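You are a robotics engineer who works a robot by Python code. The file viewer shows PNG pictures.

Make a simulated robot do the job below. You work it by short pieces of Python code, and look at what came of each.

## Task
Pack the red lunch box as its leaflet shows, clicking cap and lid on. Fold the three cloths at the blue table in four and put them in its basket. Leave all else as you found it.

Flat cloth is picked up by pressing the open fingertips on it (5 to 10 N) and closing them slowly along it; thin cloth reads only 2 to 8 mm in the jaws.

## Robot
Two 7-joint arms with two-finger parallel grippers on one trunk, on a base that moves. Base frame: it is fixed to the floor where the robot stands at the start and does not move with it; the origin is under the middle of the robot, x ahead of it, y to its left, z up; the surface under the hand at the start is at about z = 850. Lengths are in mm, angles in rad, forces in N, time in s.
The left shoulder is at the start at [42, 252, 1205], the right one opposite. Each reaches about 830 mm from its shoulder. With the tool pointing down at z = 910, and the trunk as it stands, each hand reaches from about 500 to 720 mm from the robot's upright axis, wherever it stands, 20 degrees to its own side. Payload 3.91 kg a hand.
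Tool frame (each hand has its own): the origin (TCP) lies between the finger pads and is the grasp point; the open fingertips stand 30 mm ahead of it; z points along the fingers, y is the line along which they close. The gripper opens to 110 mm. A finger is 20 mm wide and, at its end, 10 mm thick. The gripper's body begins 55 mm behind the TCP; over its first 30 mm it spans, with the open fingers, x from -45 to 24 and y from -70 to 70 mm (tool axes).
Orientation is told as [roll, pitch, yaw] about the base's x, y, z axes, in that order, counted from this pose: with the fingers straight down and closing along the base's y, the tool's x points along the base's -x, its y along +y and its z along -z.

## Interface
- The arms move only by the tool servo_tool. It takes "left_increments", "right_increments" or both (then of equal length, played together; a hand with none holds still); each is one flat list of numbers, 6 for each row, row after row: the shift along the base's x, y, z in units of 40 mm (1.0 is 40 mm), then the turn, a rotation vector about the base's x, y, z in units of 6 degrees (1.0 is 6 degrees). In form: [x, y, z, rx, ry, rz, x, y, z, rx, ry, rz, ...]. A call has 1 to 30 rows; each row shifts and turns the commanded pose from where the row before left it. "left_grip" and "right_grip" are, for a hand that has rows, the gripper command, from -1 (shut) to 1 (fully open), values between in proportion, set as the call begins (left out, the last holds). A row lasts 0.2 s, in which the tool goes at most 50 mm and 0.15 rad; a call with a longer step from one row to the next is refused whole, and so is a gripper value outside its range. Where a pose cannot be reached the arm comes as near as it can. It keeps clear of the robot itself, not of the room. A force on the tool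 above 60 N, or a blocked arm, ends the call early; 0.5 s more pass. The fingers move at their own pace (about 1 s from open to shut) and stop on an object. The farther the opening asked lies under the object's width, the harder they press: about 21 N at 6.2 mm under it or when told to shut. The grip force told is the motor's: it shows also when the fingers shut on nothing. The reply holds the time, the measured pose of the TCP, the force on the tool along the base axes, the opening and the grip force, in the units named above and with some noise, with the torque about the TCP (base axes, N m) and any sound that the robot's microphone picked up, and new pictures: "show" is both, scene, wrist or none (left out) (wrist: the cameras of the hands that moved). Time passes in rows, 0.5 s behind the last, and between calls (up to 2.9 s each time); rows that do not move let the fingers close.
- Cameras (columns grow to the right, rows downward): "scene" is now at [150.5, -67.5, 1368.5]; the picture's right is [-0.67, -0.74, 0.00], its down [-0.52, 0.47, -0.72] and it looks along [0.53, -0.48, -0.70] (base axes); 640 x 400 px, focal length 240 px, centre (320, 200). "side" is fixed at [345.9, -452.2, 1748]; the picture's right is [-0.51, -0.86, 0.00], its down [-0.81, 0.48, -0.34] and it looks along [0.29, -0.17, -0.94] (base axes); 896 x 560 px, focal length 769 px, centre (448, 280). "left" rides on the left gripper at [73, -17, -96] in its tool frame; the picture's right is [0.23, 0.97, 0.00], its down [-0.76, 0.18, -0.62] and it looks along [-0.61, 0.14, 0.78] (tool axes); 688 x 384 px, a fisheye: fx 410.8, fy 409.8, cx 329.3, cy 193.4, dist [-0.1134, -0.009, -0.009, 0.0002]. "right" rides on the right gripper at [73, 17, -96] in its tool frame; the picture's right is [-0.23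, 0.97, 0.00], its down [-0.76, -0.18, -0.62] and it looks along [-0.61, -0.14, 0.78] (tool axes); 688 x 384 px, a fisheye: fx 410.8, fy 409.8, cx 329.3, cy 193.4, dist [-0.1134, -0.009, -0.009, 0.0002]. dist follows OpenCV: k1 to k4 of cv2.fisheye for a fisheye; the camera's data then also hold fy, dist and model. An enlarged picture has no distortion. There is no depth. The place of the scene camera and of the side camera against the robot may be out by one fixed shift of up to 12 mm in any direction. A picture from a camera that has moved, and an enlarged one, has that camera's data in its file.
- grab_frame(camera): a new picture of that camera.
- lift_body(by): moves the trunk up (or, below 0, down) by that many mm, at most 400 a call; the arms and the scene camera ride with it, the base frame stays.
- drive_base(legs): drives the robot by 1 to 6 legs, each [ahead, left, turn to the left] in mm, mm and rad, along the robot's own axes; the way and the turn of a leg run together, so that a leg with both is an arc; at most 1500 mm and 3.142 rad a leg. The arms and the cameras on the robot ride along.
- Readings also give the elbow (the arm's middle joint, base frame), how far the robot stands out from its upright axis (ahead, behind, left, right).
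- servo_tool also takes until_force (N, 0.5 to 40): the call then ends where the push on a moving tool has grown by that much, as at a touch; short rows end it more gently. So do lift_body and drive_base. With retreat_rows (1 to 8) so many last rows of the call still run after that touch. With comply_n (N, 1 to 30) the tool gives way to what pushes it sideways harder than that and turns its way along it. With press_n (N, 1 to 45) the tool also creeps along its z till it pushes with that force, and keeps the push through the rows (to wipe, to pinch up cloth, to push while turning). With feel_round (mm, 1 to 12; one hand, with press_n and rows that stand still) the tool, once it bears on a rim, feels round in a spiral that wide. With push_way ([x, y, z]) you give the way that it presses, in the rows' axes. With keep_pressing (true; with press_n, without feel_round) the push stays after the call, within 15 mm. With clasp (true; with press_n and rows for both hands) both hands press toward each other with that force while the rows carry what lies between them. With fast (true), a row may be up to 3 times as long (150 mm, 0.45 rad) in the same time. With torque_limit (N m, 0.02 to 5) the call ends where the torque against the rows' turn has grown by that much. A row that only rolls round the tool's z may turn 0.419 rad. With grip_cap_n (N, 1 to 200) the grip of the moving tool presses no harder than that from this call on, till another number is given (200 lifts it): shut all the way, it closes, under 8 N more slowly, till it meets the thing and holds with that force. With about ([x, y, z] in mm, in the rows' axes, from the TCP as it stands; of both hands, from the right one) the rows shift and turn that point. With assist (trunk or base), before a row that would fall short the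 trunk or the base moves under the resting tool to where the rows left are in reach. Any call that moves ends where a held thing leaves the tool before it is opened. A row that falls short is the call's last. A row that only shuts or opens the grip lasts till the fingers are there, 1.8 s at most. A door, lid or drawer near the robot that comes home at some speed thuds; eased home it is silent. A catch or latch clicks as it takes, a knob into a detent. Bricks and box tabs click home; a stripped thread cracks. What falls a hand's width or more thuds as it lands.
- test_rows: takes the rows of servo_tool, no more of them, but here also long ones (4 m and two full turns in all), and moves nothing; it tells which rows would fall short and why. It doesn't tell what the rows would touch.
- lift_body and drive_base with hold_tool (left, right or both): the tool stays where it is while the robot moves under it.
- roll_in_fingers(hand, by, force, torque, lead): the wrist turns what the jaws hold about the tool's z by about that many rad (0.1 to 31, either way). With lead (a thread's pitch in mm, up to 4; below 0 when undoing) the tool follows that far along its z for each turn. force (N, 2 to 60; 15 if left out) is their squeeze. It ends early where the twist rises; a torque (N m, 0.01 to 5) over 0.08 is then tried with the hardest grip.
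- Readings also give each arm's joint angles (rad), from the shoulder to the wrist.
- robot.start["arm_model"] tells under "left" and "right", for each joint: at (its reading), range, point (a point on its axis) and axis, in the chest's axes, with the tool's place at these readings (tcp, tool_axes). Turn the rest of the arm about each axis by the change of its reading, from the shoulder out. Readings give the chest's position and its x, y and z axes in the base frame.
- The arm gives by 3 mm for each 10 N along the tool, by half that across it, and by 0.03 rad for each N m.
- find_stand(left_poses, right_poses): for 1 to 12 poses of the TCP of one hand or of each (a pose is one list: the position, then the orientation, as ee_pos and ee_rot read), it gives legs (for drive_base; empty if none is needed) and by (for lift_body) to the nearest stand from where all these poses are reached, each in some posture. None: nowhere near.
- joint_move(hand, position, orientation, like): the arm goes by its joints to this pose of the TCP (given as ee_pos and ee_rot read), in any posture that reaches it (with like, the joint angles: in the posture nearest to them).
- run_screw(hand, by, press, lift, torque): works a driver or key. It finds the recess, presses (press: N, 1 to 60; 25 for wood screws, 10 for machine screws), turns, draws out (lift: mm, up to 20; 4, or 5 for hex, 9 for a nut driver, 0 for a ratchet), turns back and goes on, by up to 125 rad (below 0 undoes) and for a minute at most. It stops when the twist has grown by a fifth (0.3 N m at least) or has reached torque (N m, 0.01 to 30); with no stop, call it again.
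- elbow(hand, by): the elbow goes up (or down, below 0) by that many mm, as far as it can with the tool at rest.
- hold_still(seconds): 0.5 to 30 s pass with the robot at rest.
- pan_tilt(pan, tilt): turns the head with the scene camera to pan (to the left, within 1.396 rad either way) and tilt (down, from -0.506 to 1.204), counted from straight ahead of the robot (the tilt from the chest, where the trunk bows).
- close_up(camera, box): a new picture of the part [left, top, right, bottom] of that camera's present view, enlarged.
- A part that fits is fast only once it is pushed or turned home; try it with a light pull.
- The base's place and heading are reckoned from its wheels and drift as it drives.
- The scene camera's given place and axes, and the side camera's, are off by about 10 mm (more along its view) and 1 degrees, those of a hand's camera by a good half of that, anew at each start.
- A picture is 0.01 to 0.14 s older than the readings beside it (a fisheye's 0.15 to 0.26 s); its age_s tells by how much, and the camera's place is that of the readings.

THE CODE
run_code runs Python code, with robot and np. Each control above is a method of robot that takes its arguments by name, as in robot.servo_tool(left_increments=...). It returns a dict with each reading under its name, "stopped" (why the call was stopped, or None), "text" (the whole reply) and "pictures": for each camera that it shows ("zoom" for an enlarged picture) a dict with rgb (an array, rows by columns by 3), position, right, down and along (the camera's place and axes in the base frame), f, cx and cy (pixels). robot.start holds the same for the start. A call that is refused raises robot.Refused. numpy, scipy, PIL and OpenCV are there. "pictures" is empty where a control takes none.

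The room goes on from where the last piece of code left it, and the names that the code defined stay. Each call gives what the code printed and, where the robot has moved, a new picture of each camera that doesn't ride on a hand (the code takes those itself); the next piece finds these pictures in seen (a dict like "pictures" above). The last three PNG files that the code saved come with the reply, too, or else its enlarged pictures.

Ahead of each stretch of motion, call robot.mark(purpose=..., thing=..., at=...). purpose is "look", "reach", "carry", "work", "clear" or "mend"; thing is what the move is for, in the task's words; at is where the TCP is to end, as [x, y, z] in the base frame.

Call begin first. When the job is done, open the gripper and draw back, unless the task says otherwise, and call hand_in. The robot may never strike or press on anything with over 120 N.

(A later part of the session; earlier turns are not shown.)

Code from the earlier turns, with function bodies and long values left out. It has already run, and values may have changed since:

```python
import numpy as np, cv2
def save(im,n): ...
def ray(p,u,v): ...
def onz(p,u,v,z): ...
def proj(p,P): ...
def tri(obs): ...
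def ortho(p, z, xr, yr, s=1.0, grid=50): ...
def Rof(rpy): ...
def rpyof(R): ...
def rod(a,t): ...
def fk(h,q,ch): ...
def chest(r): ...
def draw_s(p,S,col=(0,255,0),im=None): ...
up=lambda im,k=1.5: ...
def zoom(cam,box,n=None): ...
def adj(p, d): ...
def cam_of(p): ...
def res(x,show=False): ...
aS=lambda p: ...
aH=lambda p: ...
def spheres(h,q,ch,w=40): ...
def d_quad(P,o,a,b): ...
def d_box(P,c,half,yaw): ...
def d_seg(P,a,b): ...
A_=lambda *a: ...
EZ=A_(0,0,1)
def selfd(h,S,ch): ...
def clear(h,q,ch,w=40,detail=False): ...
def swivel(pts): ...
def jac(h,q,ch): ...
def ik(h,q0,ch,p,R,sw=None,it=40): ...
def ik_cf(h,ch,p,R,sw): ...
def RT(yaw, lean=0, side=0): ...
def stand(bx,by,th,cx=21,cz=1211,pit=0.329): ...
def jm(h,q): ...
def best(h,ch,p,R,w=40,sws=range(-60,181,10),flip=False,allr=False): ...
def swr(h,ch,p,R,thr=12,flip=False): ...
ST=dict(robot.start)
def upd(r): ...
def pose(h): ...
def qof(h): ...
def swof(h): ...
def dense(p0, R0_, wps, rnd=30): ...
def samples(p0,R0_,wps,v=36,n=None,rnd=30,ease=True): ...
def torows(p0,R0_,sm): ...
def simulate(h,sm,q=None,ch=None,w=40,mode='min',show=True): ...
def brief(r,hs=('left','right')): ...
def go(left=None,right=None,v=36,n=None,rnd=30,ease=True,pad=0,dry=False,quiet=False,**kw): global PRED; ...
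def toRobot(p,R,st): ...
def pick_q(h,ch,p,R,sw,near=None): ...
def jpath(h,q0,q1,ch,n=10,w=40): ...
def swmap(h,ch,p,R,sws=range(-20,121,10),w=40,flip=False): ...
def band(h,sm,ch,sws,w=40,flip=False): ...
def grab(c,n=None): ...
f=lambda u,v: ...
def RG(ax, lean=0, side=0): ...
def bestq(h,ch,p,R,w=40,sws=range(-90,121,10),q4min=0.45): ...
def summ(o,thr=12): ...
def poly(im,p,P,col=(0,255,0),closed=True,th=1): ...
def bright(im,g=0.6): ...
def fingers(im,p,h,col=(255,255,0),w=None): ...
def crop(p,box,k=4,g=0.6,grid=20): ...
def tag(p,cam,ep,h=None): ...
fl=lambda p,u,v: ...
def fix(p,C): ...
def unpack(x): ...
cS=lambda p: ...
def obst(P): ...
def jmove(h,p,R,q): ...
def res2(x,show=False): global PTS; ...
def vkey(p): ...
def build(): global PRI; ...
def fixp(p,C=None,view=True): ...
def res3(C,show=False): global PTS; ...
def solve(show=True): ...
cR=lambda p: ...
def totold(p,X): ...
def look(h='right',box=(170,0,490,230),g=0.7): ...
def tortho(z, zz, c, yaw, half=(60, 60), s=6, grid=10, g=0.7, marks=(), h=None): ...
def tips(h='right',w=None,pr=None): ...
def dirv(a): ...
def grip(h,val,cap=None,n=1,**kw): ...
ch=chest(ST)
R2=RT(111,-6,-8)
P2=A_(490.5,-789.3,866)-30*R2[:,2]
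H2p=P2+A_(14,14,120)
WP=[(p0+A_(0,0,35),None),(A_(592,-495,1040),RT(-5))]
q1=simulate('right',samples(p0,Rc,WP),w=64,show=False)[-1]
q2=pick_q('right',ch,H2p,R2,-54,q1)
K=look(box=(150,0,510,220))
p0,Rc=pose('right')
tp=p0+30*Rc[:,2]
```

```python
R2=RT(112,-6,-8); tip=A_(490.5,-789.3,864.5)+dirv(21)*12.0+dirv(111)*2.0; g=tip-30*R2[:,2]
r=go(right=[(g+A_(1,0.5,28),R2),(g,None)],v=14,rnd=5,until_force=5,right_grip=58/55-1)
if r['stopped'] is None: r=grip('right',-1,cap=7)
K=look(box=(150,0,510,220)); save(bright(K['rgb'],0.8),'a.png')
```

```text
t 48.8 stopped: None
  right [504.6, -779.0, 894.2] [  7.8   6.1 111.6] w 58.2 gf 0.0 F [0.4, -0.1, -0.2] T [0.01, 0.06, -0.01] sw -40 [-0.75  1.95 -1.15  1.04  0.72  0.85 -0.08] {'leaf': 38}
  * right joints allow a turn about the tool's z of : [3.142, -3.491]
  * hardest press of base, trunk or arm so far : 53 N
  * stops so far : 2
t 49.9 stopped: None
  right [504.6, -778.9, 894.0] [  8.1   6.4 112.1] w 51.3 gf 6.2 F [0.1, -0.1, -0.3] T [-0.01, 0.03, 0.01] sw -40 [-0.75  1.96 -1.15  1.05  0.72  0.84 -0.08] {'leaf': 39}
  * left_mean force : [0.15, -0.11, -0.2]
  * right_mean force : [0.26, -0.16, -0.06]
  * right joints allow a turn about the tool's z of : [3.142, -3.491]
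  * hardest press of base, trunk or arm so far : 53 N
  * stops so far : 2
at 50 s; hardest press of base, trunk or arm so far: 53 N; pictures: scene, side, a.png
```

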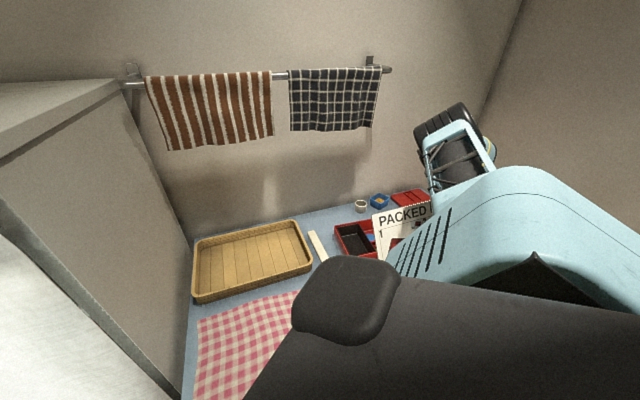

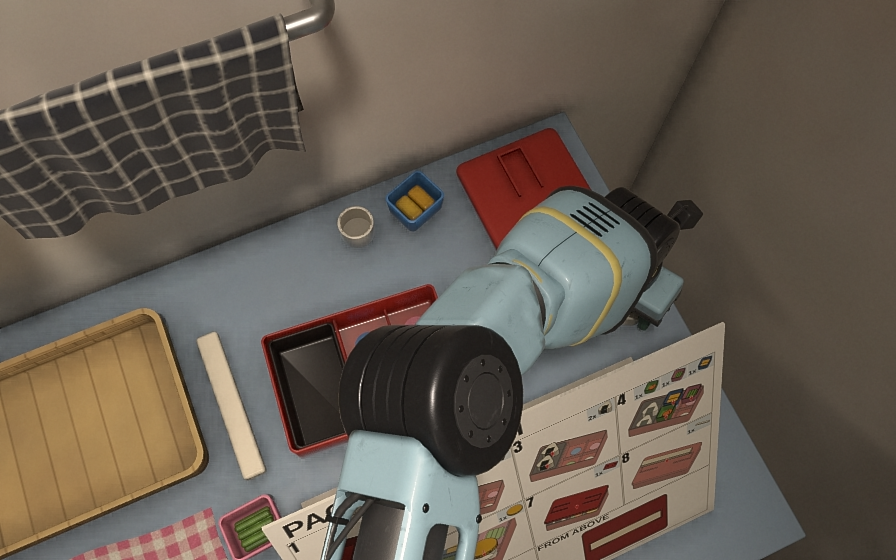

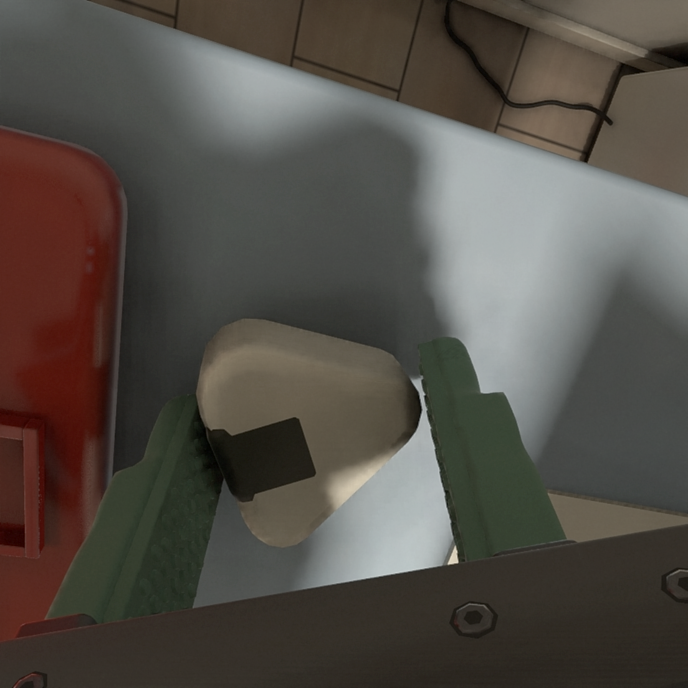

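```python
p0,Rc=pose('right'); Rq=RT(258.3,-6,-6)
WP=[(p0+A_(4,3,55),None),(A_(545,-700,980),RT(150,-6,-8)),(A_(590,-540,980),RT(215,-6,-7)),(A_(604,-424,968),Rq)]
SM=go(right=WP,v=40,dry=True)
```

```text
right
0 [ 506. -778.  913.] ok sw -41 [-0.71  1.99 -1.23  1.08  0.75  0.87 -0.11] {'leaf': 43}
1 [ 510. -773.  944.] ok sw -43 [-0.65  2.06 -1.33  1.13  0.78  0.91 -0.16] {'leaf': 57}
2 [ 516. -761.  955.] ok sw -42 [-0.6   2.11 -1.35  1.2   0.78  0.88 -0.27] {'leaf': 67}
3 [ 523. -746.  961.] ok sw -40 [-0.56  2.16 -1.35  1.27  0.77  0.83 -0.4 ] {'leaf': 73}
4 [ 530. -732.  967.] ok sw -37 [-0.51  2.21 -1.35  1.33  0.76  0.79 -0.52] {'leaf': 76}
5 [ 537. -717.  973.] ok sw -35 [-0.47  2.25 -1.34  1.39  0.74  0.76 -0.63] {'leaf': 79}
6 [ 544. -702.  978.] ok sw -32 [-0.42  2.29 -1.33  1.44  0.72  0.72 -0.75] {}
7 [ 549. -685.  980.] ok sw -29 [-0.38  2.32 -1.31  1.49  0.7   0.67 -0.85] {}
8 [ 554. -667.  980.] ok sw -26 [-0.34  2.35 -1.28  1.55  0.67  0.63 -0.96] {}
9 [ 559. -649.  980.] ok sw -22 [-0.3   2.37 -1.26  1.6   0.64  0.58 -1.06] {}
10 [ 564. -632.  980.] ok sw -19 [-0.26  2.4  -1.23  1.64  0.61  0.55 -1.15] {}
11 [ 569. -614.  980.] ok sw -16 [-0.23  2.41 -1.2   1.68  0.58  0.51 -1.24] {}
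12 [ 574. -596.  980.] ok sw -14 [-0.2   2.43 -1.17  1.72  0.54  0.48 -1.32] {}
13 [ 579. -578.  980.] ok sw -11 [-0.17  2.44 -1.13  1.75  0.5   0.46 -1.39] {'dark': 78}
14 [ 584. -560.  980.] ok sw -9 [-0.15  2.45 -1.1   1.77  0.46  0.44 -1.47] {'dark': 73}
15 [ 589. -542.  980.] ok sw -6 [-0.13  2.46 -1.06  1.79  0.41  0.42 -1.53] {'dark': 74}
16 [ 592. -523.  978.] ok sw -4 [-0.12  2.46 -1.02  1.82  0.37  0.41 -1.6 ] {'dark': 77}
17 [ 594. -504.  976.] ok sw -2 [-0.11  2.47 -0.98  1.84  0.32  0.39 -1.66] {}
18 [ 597. -484.  974.] ok sw 0 [-0.11  2.47 -0.94  1.86  0.28  0.38 -1.72] {}
19 [ 599. -465.  972.] ok sw 0 [-0.11  2.47 -0.89  1.88  0.23  0.38 -1.77] {}
20 [ 601. -445.  970.] ok sw 2 [-0.12  2.48 -0.85  1.89  0.19  0.38 -1.83] {}
21 [ 603. -431.  969.] ok sw 3 [-0.12  2.48 -0.81  1.9   0.16  0.38 -1.87] {'dark': 80}
22 [ 604. -424.  968.] ok sw 4 [-0.13  2.48 -0.79  1.9   0.14  0.38 -1.88] {'dark': 79}
every row is in reach
at 50 s; hardest press of base, trunk or arm so far: 53 N; pictures: scene, side
```

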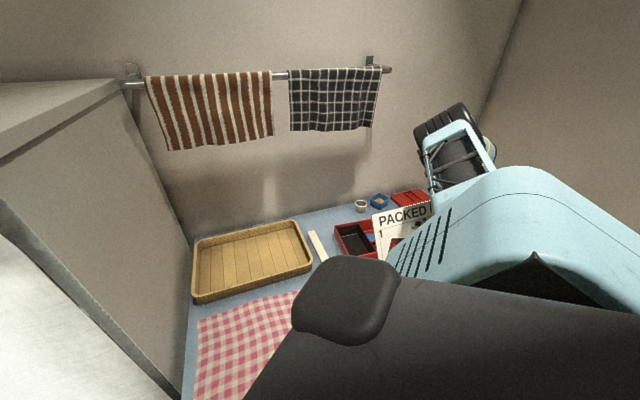

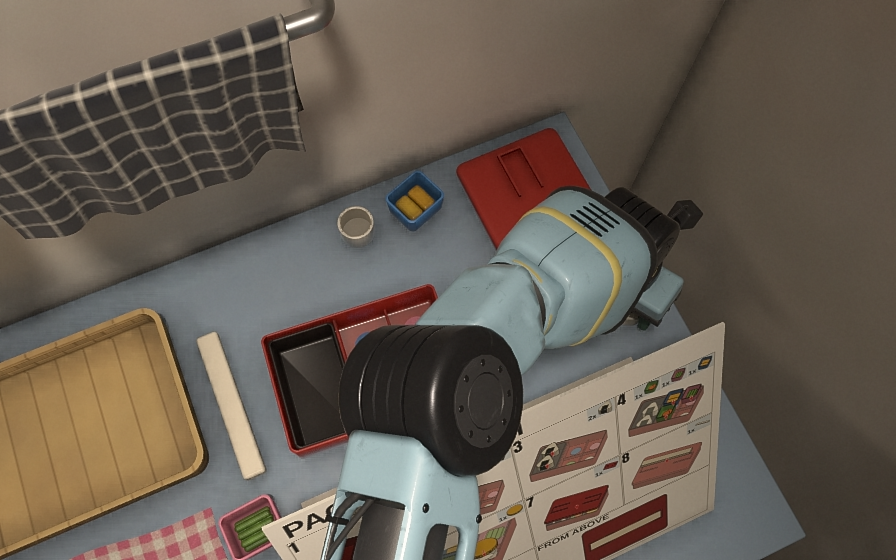

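```python
robot.mark(purpose='carry',thing='rice ball into the tray, far half',at=[606,-424,902])
r=go(right=WP,v=40,pad=1)
```

```text
t 54.9 stopped: None
  right [602.9, -423.3, 968.0] [   5.6    5.8 -101.8] w 50.8 gf 6.2 F [-0.2, 0.0, -0.3] T [0.0, -0.02, -0.01] sw 3 [-0.14  2.49 -0.79  1.9   0.16  0.38 -1.89] {'dark': 79}
  * right joints allow a turn about the tool's z of : [5.061, -2.094]
  * hardest press of base, trunk or arm so far : 53 N
  * stops so far : 2
at 55 s; hardest press of base, trunk or arm so far: 53 N; pictures: scene, side
```

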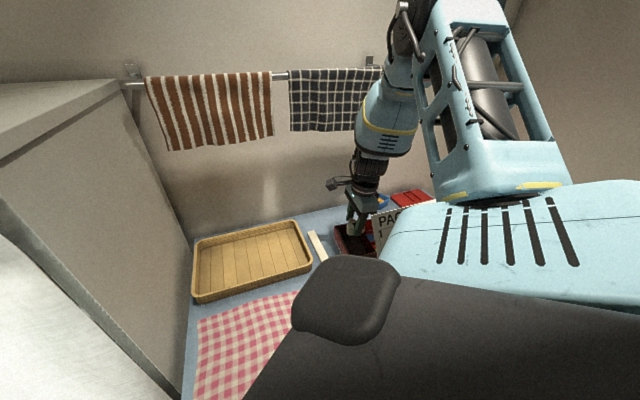

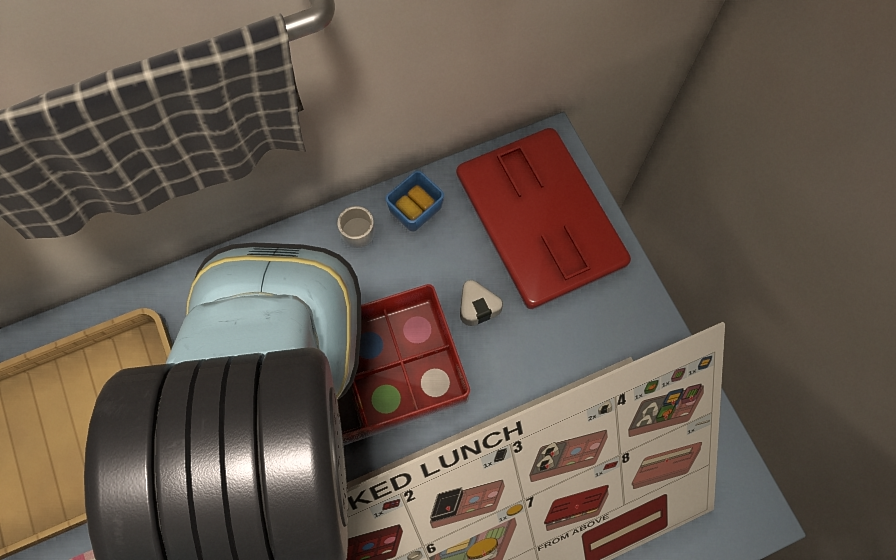

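```python
K=look(box=(130,0,540,220)); save(bright(K['rgb'],0.7),'a.png'); p0,Rc=pose('right')
tp=p0+30*Rc[:,2]; print(tp)
save(tortho(K,898,tp,-11.7,(100,70),4,marks=tips(),g=0.6),'b.png')
save(tortho(K,tp[2]+13,tp,-11.7,(50,50),6,marks=tips(),g=0.7),'c.png')
```

```text
[ 606.38711843 -420.95093621  938.29609614]
at 55 s; hardest press of base, trunk or arm so far: 53 N; pictures: a.png, b.png, c.png
```

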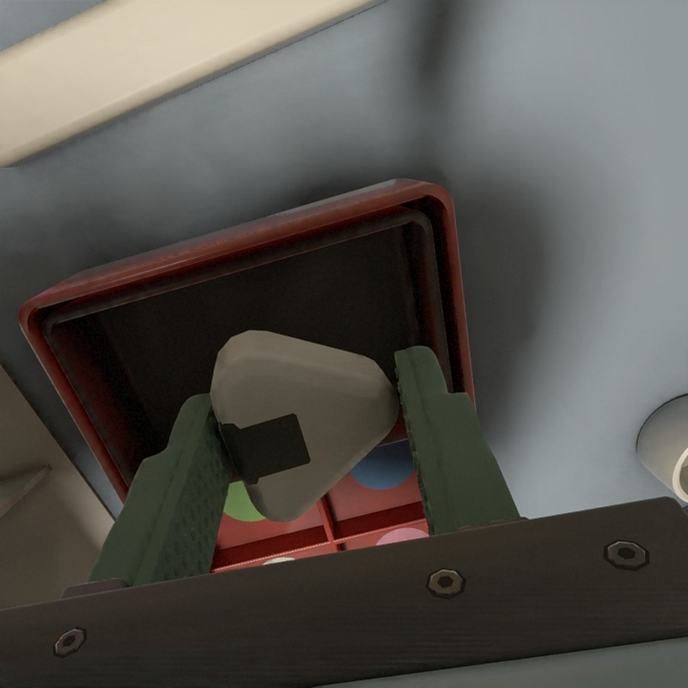

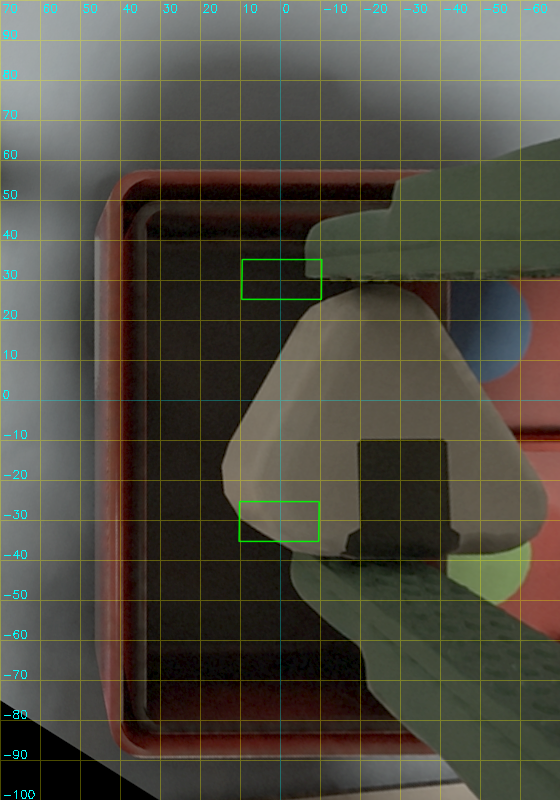

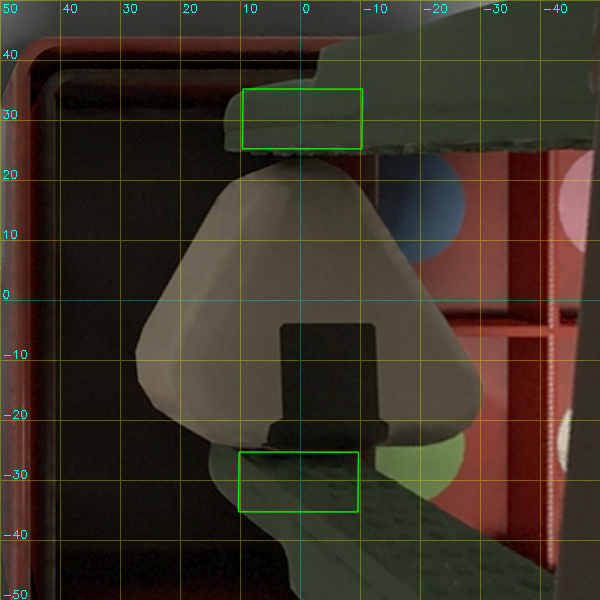

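```python
BY=-11.7; bx=dirv(BY); by=dirv(BY+90)
TR0=tp.copy()  # reference point of this view
g=p0+bx*3.0+by*2.0
r=go(right=[(A_(g[0],g[1],945),Rq),(A_(g[0],g[1],898),None)],v=9,rnd=3,until_force=3.5)
K=look(box=(130,0,540,220)); save(bright(K['rgb'],0.6),'a.png')
```

```text
t 58.5 stopped: stopped in row 10 (right hand): the force on the tool changed by as much as was asked; the commanded pose now lies on the row's line, as far along as the tool got
  right [607.3, -422.6, 902.5] [   6.1    6.1 -101.7] w 49.7 gf 5.6 F [-0.3, 0.1, 0.0] T [-0.01, 0.01, 0.0] sw 6 [-0.29  2.34 -0.68  1.84  0.12  0.26 -1.88] {'leaf': 73}
  * right joints allow a turn about the tool's z of : [5.585, -2.269]
  * hardest press of base, trunk or arm so far : 53 N
  * stops so far : 2
  * stopped in row 10 (right hand) : the force on the tool changed by as much as was asked; the commanded pose now lies on the row's line, as far along as the tool got
at 58 s; hardest press of base, trunk or arm so far: 53 N; pictures: scene, side, a.png
```

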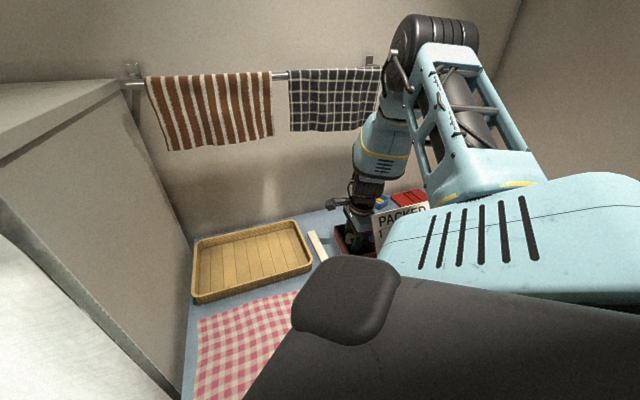

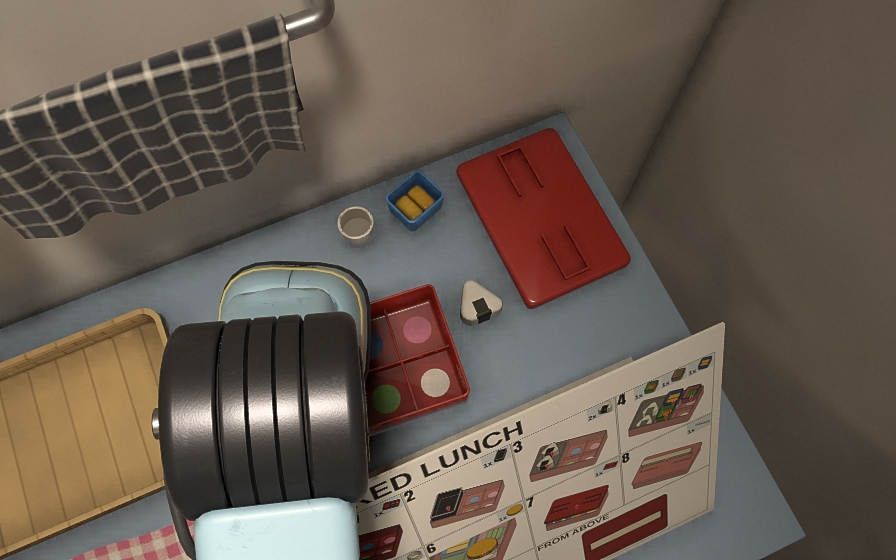

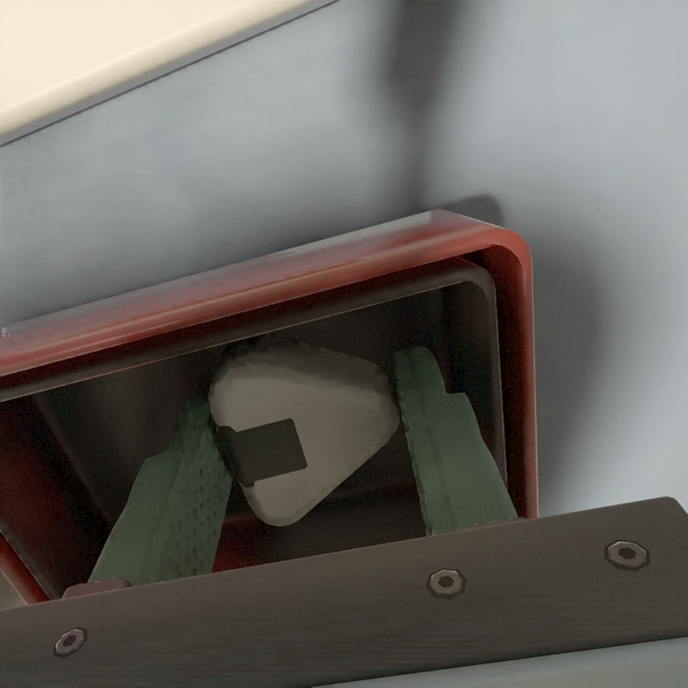

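```python
robot.mark(purpose='clear',thing='rice ball',at=[607,-423,927])
r=grip('right',55.5/55-1,cap=200)
p0,Rc=pose('right'); r=go(right=[(p0+A_(-1,0,25),None)],v=14,pad=1)
K=look(box=(130,0,540,220)); save(bright(K['rgb'],0.6),'a.png'); p0,Rc=pose('right'); tp=p0+30*Rc[:,2]; print(tp)
save(np.hstack([tortho(K,899.5,tp,BY,(95,50),4,marks=tips(),g=0.5),tortho(K,886,tp,BY,(95,50),4,marks=tips(),g=0.5)]),'b.png')
```

```text
t 58.8 stopped: None
  right [607.4, -422.6, 902.5] [   6.1    6.1 -101.7] w 55.7 gf 0.1 F [-0.1, 0.0, 0.1] T [-0.01, -0.01, 0.0] sw 6 [-0.29  2.34 -0.68  1.84  0.12  0.26 -1.88] {'leaf': 73}
  * left_mean force : [0.08, -0.01, -0.29]
  * right_mean force : [-0.16, 0.06, 0.19]
  * right joints allow a turn about the tool's z of : [5.585, -2.269]
  * hardest press of base, trunk or arm so far : 53 N
  * stops so far : 2
t 59.9 stopped: None
  right [605.9, -422.8, 927.8] [   6.1    6.1 -101.8] w 55.7 gf 0.0 F [-0.3, -0.1, 0.1] T [0.01, -0.03, -0.01] sw 5 [-0.22  2.39 -0.73  1.87  0.12  0.3  -1.87] {}
  * right joints allow a turn about the tool's z of : [5.411, -2.094]
  * hardest press of base, trunk or arm so far : 53 N
  * stops so far : 2
[ 609.6591046  -420.33146871  898.13899048]
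at 60 s; hardest press of base, trunk or arm so far: 53 N; pictures: scene, side, a.png, b.png
```

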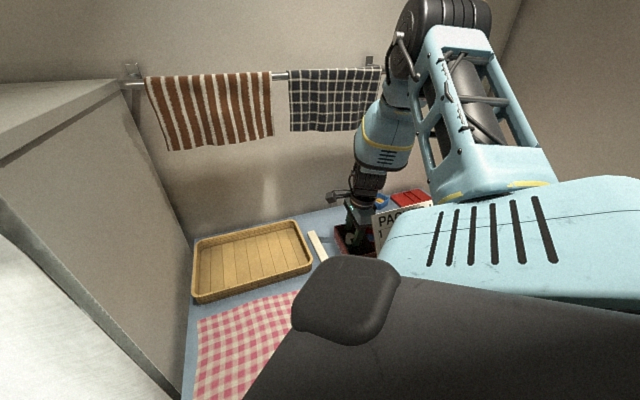

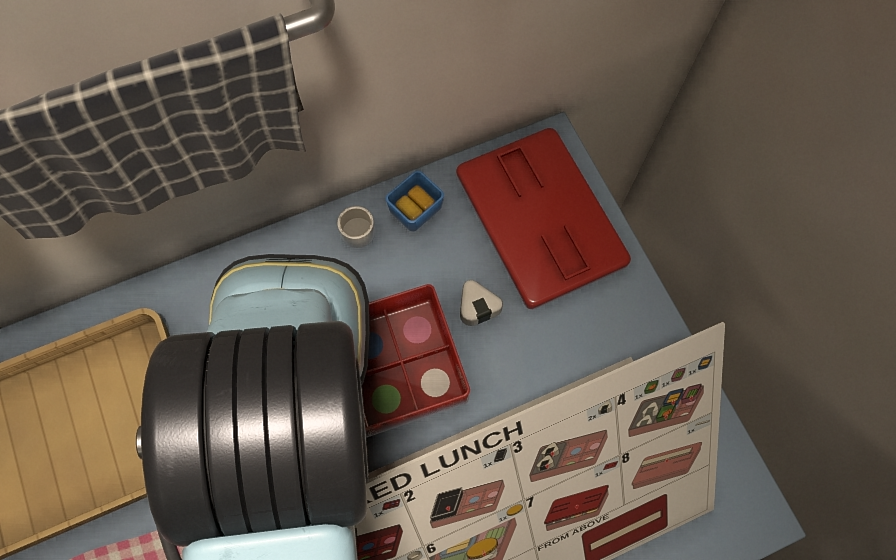

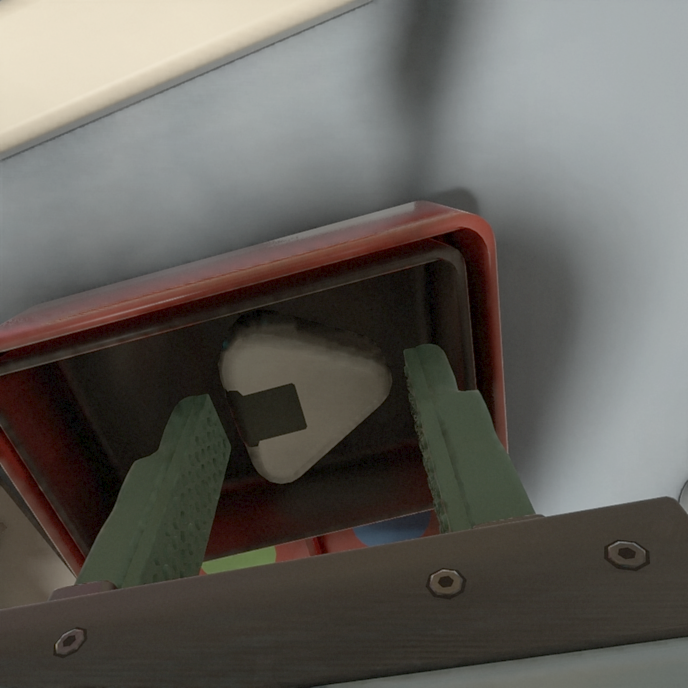

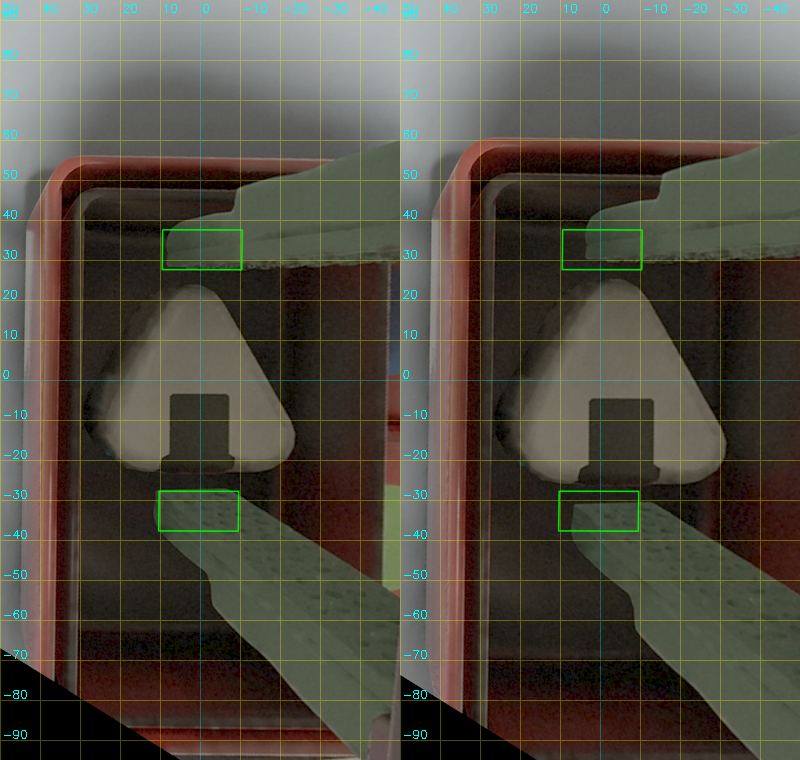

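```python
robot.mark(purpose='work',thing='rice ball, nudged to the far end of the tray',at=[587,-421,907])
Ru=RT(-101.7); c=A_(tp[0],tp[1],0)+by*-5
r=go(right=[(c+bx*-43+EZ*928,Ru)],n=4,right_grip=-1,quiet=True)
r=go(right=[(c+bx*-43+EZ*907,None),(c+bx*-21.5+EZ*907,None)],v=9,rnd=4,until_force=4)
K=look(box=(130,0,540,220)); save(bright(K['rgb'],0.6),'a.png')
p0,Rc=pose('right')
R1=RT(-94.5); P1=A_(592,-636,903)
WP=[(p0+bx*-4+EZ*20,None),(p0+bx*-4+EZ*48,None),(A_(590,-600,958),R1),(P1+EZ*35,R1)]
SM=go(right=WP,v=40,rnd=15,dry=True)
```

```text
t 63.3 stopped: None
  right [588.5, -420.7, 907.5] [ 5.000e-01 -1.000e-01 -1.016e+02] w 0.0 gf 16.3 F [-0.1, -0.1, -0.1] T [0.01, 0.0, 0.0] sw -2 [-0.38  2.46 -0.67  1.86  0.1   0.34 -1.78] {'leaf': 79}
  * right joints allow a turn about the tool's z of : [5.061, -2.269]
  * hardest press of base, trunk or arm so far : 53 N
  * stops so far : 2
right
0 [ 586. -420.  925.] ok sw -2 [-0.33  2.49 -0.71  1.89  0.1   0.36 -1.79] {}
1 [ 585. -426.  954.] ok sw -2 [-0.25  2.53 -0.77  1.9   0.09  0.42 -1.8 ] {}
2 [ 586. -460.  956.] ok sw -1 [-0.21  2.48 -0.83  1.84  0.05  0.46 -1.86] {'dark': 77}
3 [ 587. -496.  957.] ok sw 0 [-0.17  2.41 -0.89  1.77  0.02  0.51 -1.93] {'dark': 71}
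4 [ 588. -531.  957.] ok sw 0 [-0.13  2.35 -0.95  1.69 -0.01  0.56 -1.99] {'dark': 65}
5 [ 589. -567.  958.] ok sw 1 [-0.09  2.29 -1.01  1.59 -0.03  0.62 -2.06] {'dark': 64}
6 [ 590. -602.  956.] ok sw 1 [-0.06  2.22 -1.06  1.48 -0.05  0.68 -2.13] {'dark': 77}
7 [ 591. -625.  944.] ok sw 2 [-0.06  2.15 -1.07  1.39 -0.06  0.71 -2.16] {}
8 [ 592. -636.  938.] ok sw 2 [-0.06  2.11 -1.07  1.34 -0.06  0.73 -2.17] {}
every row is in reach
at 63 s; hardest press of base, trunk or arm so far: 53 N; pictures: scene, side, a.png
```

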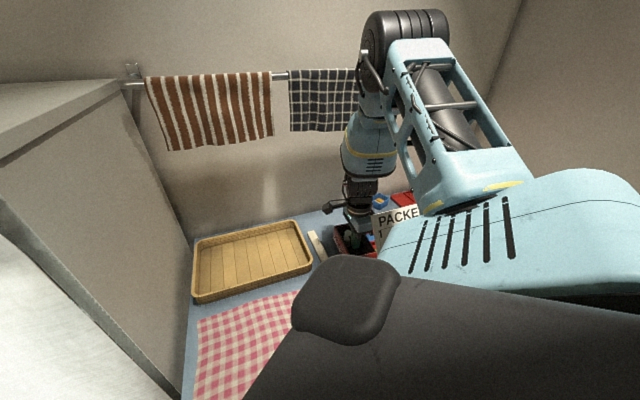

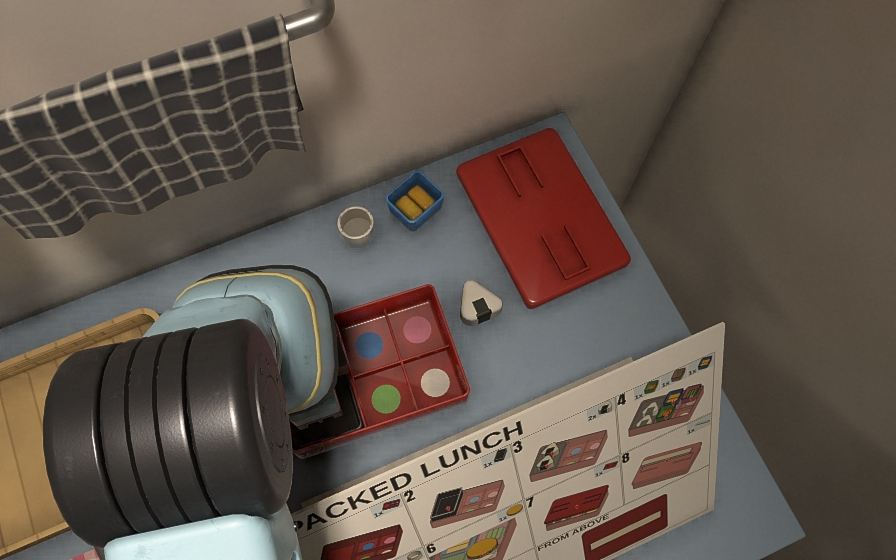

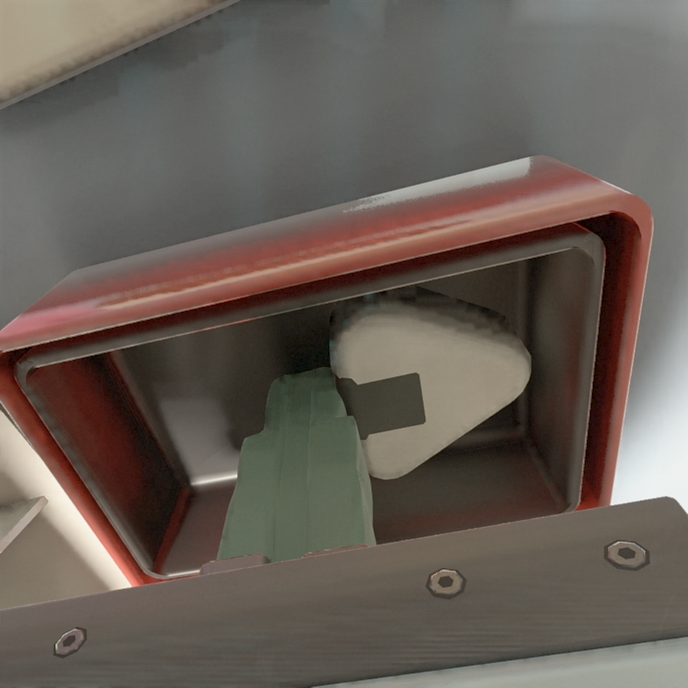

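```python
robot.mark(purpose='reach',thing='second rice ball',at=[592,-636,900])
r=go(right=[(p0+bx*-3+EZ*6,None),(p0+bx*-3+EZ*42,None)],v=30,rnd=4,quiet=True)
r=go(right=[(A_(588,-450,958),None),(A_(590,-605,958),R1),(P1+EZ*35,R1)],v=42,rnd=15,right_grip=66/55-1,pad=1)
K=look(box=(150,0,510,220)); save(bright(K['rgb'],0.7),'a.png'); p0,Rc=pose('right'); tp=p0+30*Rc[:,2]; print(tp)
save(tortho(K,880,tp,-4.5,(60,60),6,marks=tips(),g=0.8),'b.png')
```

```text
t 66.2 stopped: None
  right [591.5, -635.2, 938.2] [ -0.5  -0.1 -94.5] w 65.8 gf 0.1 F [0.0, 0.0, 0.0] T [0.0, 0.01, 0.01] sw 7 [ 0.02  2.09 -1.07  1.34 -0.19  0.74 -2.09] {}
  * right joints allow a turn about the tool's z of : [5.934, -1.222]
  * hardest press of base, trunk or arm so far : 53 N
  * stops so far : 2
[ 591.2261416  -635.23872097  908.20127499]
at 66 s; hardest press of base, trunk or arm so far: 53 N; pictures: scene, side, a.png, b.png
```

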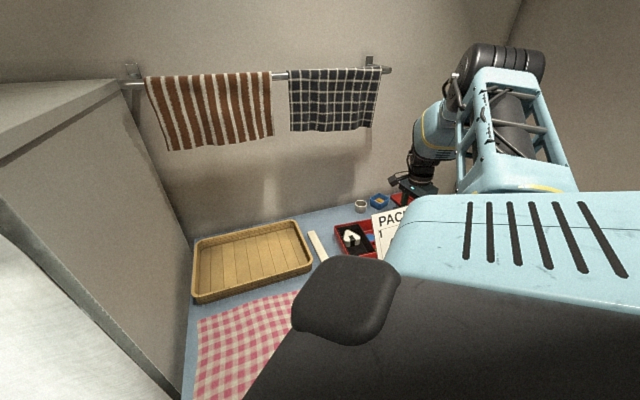

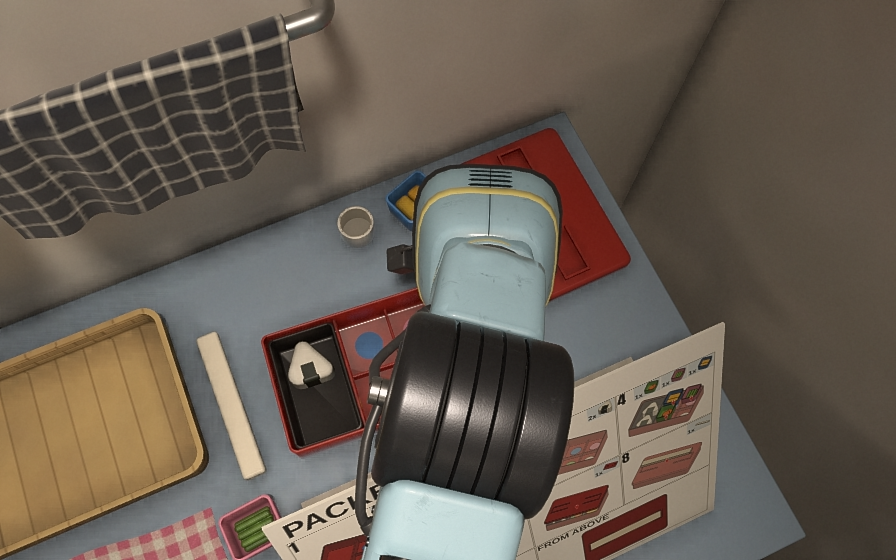

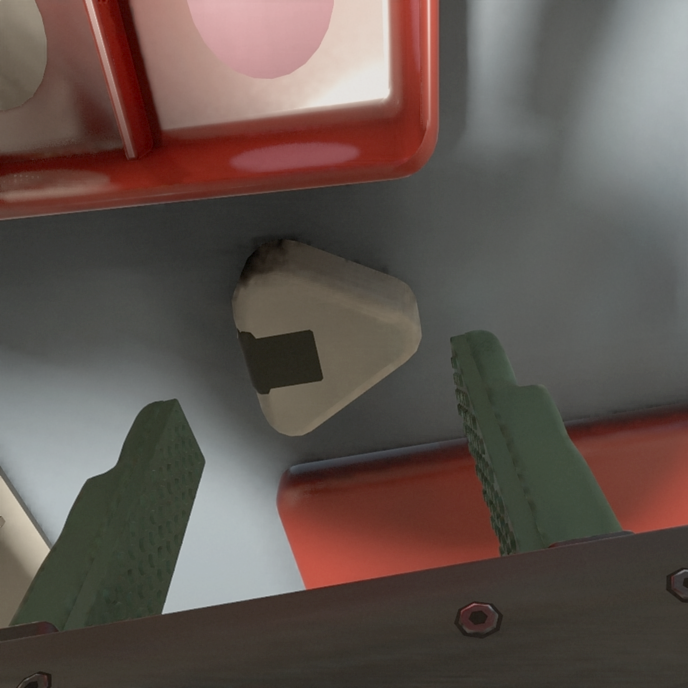

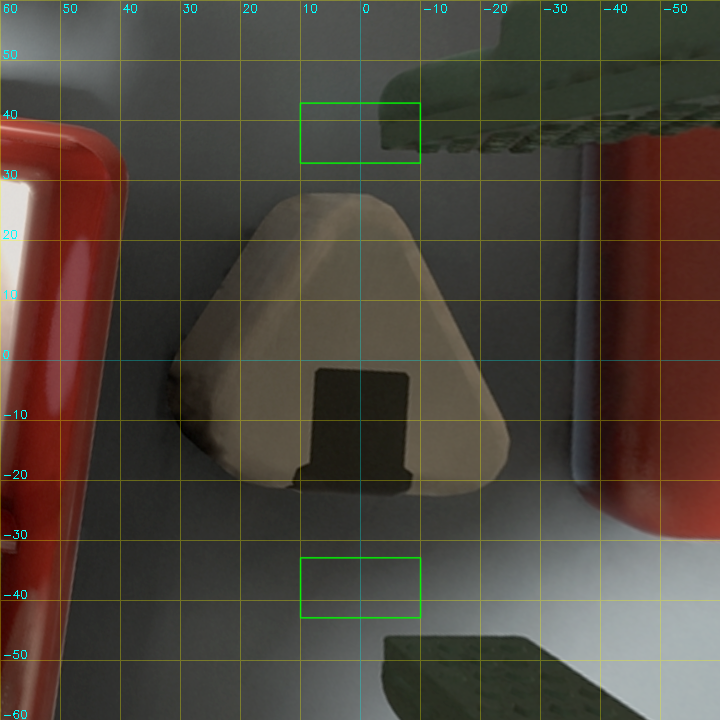

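```python
g=A_(tp[0],tp[1],901.5)+dirv(-4.5)*3+dirv(85.5)*-0.3
r=go(right=[(g+EZ*22,RT(-96.5)),(g,None)],v=16,rnd=5,until_force=5,right_grip=61/55-1)
assert r['stopped'] is None
r=grip('right',-1,cap=7)
assert 44<ST['right_width']<54
robot.mark(purpose='carry',thing='second rice ball into the tray, near half',at=[566,-416,917])
p0,Rc=pose('right'); HQ=c+bx*-42+EZ*962
WP=[(p0+EZ*68,None),(A_(575,-470,970),Ru),(HQ,Ru)]
simulate('right',samples(p0,Rc,WP,v=38,rnd=20),w=50)
r=go(right=WP,v=38,rnd=20,pad=1)
K=look(box=(130,0,540,220)); save(bright(K['rgb'],0.6),'a.png'); p0,Rc=pose('right'); tp=p0+30*Rc[:,2]; print(tp)
save(np.hstack([tortho(K,901,tp,BY,(95,50),4,marks=tips(),g=0.5),tortho(K,887,tp,BY,(95,50),4,marks=tips(),g=0.5)]),'b.png')
```

```text
t 68.1 stopped: None
  right [594.7, -636.0, 901.3] [  0.2   0.  -96.5] w 60.7 gf 0.0 F [0.0, -0.2, 0.0] T [0.02, 0.01, 0.0] sw 7 [-0.07  2.02 -1.    1.3  -0.18  0.69 -2.06] {'leaf': 74}
  * right joints allow a turn about the tool's z of : [5.76, -1.222]
  * hardest press of base, trunk or arm so far : 53 N
  * stops so far : 2
t 69.5 stopped: None
  right [594.9, -636.1, 901.4] [  0.2   0.  -96.5] w 48.3 gf 5.6 F [-0.1, -0.1, -0.1] T [0.02, 0.0, 0.0] sw 7 [-0.07  2.02 -1.    1.3  -0.18  0.69 -2.06] {'leaf': 74}
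  * left_mean force : [0.11, -0.03, 0.13]
  * right_mean force : [-0.02, -0.14, 0.01]
  * right joints allow a turn about the tool's z of : [5.76, -1.222]
  * hardest press of base, trunk or arm so far : 53 N
  * stops so far : 2
0 [ 595. -636.  918.] ok sw 6 [-0.04  2.05 -1.04  1.31 -0.16  0.71 -2.07] {}
1 [ 595. -636.  952.] ok sw 5 [ 0.01  2.12 -1.09  1.34 -0.14  0.76 -2.09] {}
2 [ 593. -620.  969.] ok sw 5 [ 0.03  2.19 -1.09  1.42 -0.13  0.75 -2.06] {}
3 [ 589. -587.  970.] ok sw 4 [-0.    2.26 -1.06  1.54 -0.12  0.68 -2.  ] {'dark': 68}
4 [ 585. -553.  970.] ok sw 3 [-0.03  2.32 -1.01  1.65 -0.11  0.61 -1.93] {'dark': 64}
5 [ 581. -520.  970.] ok sw 2 [-0.06  2.38 -0.96  1.75 -0.09  0.56 -1.87] {'dark': 71}
6 [ 577. -486.  970.] ok sw 1 [-0.1   2.44 -0.91  1.83 -0.07  0.51 -1.81] {'dark': 79}
7 [ 573. -453.  967.] ok sw 1 [-0.14  2.49 -0.85  1.91 -0.04  0.46 -1.75] {}
8 [ 569. -428.  964.] ok sw 0 [-0.17  2.53 -0.8   1.96 -0.03  0.42 -1.71] {}
9 [ 568. -417.  962.] ok sw 0 [-0.18  2.55 -0.77  1.98 -0.02  0.4  -1.69] {}
t 71.9 stopped: None
  right [566.8, -416.4, 962.1] [ 2.000e-01  1.000e-01 -1.016e+02] w 48.1 gf 6.1 F [-0.1, -0.3, -0.5] T [0.04, -0.01, -0.01] sw 2 [-0.16  2.53 -0.77  1.98 -0.1   0.39 -1.62] {'leaf': 80}
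  * right joints allow a turn about the tool's z of : [4.712, -2.269]
  * hardest press of base, trunk or arm so far : 53 N
  * stops so far : 2
[ 566.9002159  -416.35929727  932.100195  ]
at 72 s; hardest press of base, trunk or arm so far: 53 N; pictures: scene, side, a.png, b.png
```

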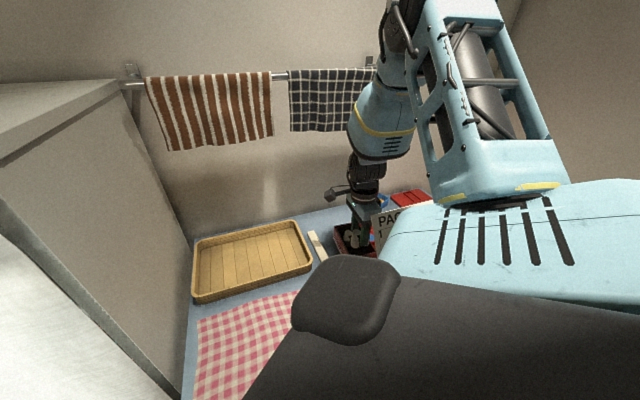

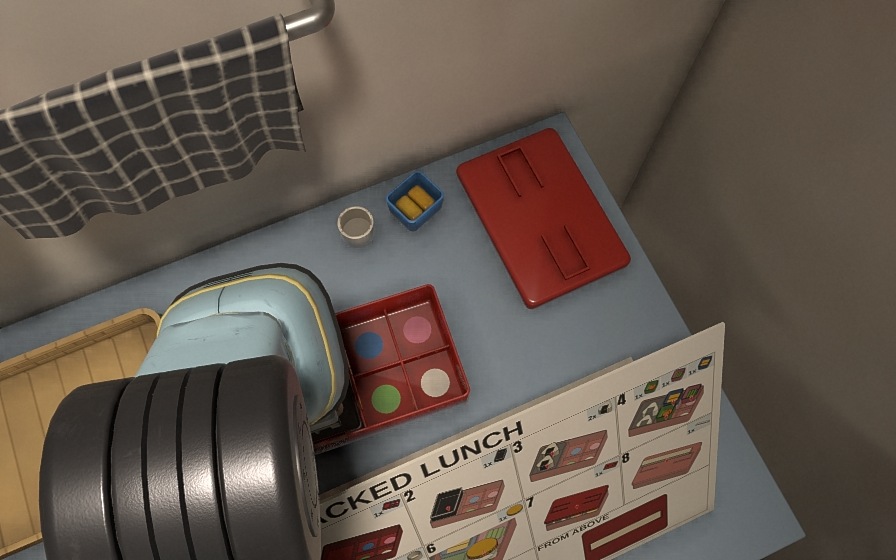

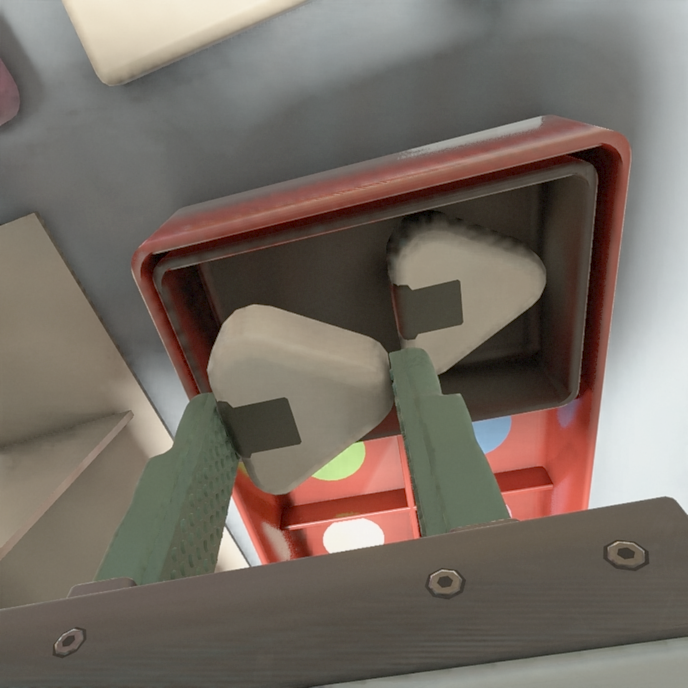

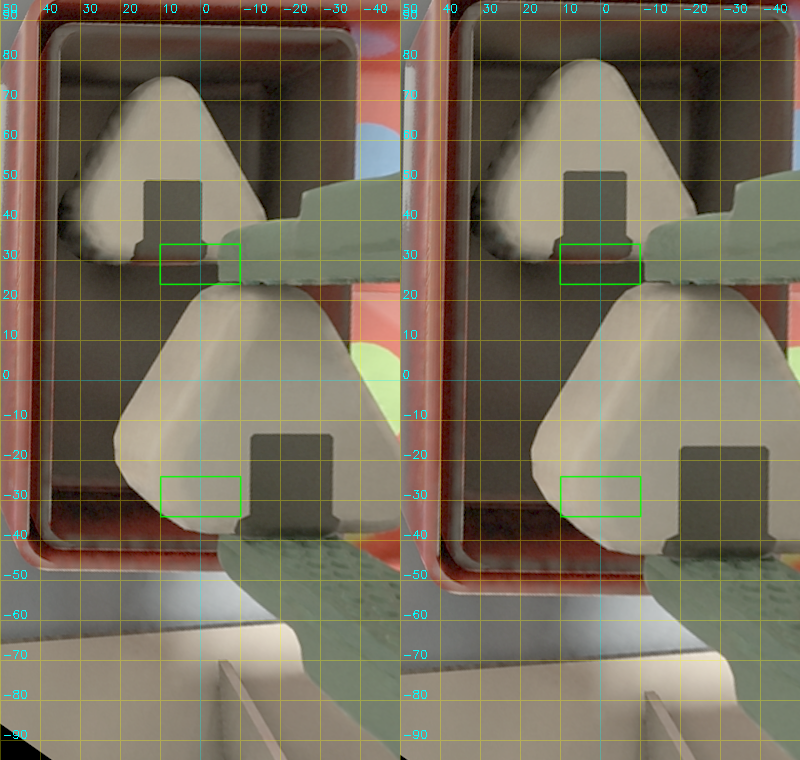

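```python
g=A_(tp[0],tp[1],0)+bx*-0.5+by*0.5
r=go(right=[(g+EZ*945,Ru),(g+EZ*917.5,None)],v=9,rnd=3,until_force=3)
robot.mark(purpose='clear',thing='second rice ball',at=[566,-416,960])
r=grip('right',52.5/55-1,cap=200)
p0,Rc=pose('right'); r=go(right=[(p0+EZ*30,None)],v=18,pad=1)
K=look(box=(130,0,540,220)); save(bright(K['rgb'],0.7),'a.png')
```

```text
t 74.3 stopped: stopped in row 7 (right hand): the force on the tool changed by as much as was asked; the commanded pose now lies on the row's line, as far along as the tool got
  right [566.6, -416.0, 924.9] [ 1.000e-01  1.000e-01 -1.015e+02] w 47.8 gf 6.0 F [0.1, -0.1, -0.5] T [0.01, 0.02, 0.0] sw 4 [-0.24  2.44 -0.71  1.96 -0.19  0.32 -1.54] {'leaf': 76}
  * right joints allow a turn about the tool's z of : [5.061, -2.269]
  * hardest press of base, trunk or arm so far : 53 N
  * stops so far : 2
  * stopped in row 7 (right hand) : the force on the tool changed by as much as was asked; the commanded pose now lies on the row's line, as far along as the tool got
t 74.9 stopped: None
  right [566.4, -415.9, 925.0] [ 1.000e-01  1.000e-01 -1.015e+02] w 52.9 gf 0.1 F [0.1, -0.1, -0.1] T [0.02, 0.02, 0.0] sw 4 [-0.24  2.44 -0.71  1.96 -0.19  0.32 -1.54] {'leaf': 75}
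  * left_mean force : [0.16, 0.25, -0.08]
  * right_mean force : [0.09, -0.14, -0.13]
  * right joints allow a turn about the tool's z of : [5.061, -2.269]
  * hardest press of base, trunk or arm so far : 53 N
  * stops so far : 2
t 76.0 stopped: None
  right [566.7, -416.3, 954.5] [ 1.000e-01  1.000e-01 -1.016e+02] w 52.9 gf 0.0 F [0.0, -0.1, 0.0] T [0.01, 0.01, 0.0] sw 4 [-0.15  2.49 -0.75  1.98 -0.2   0.38 -1.54] {}
  * right joints allow a turn about the tool's z of : [4.712, -2.269]
  * hardest press of base, trunk or arm so far : 53 N
  * stops so far : 2
at 76 s; hardest press of base, trunk or arm so far: 53 N; pictures: scene, side, a.png
```

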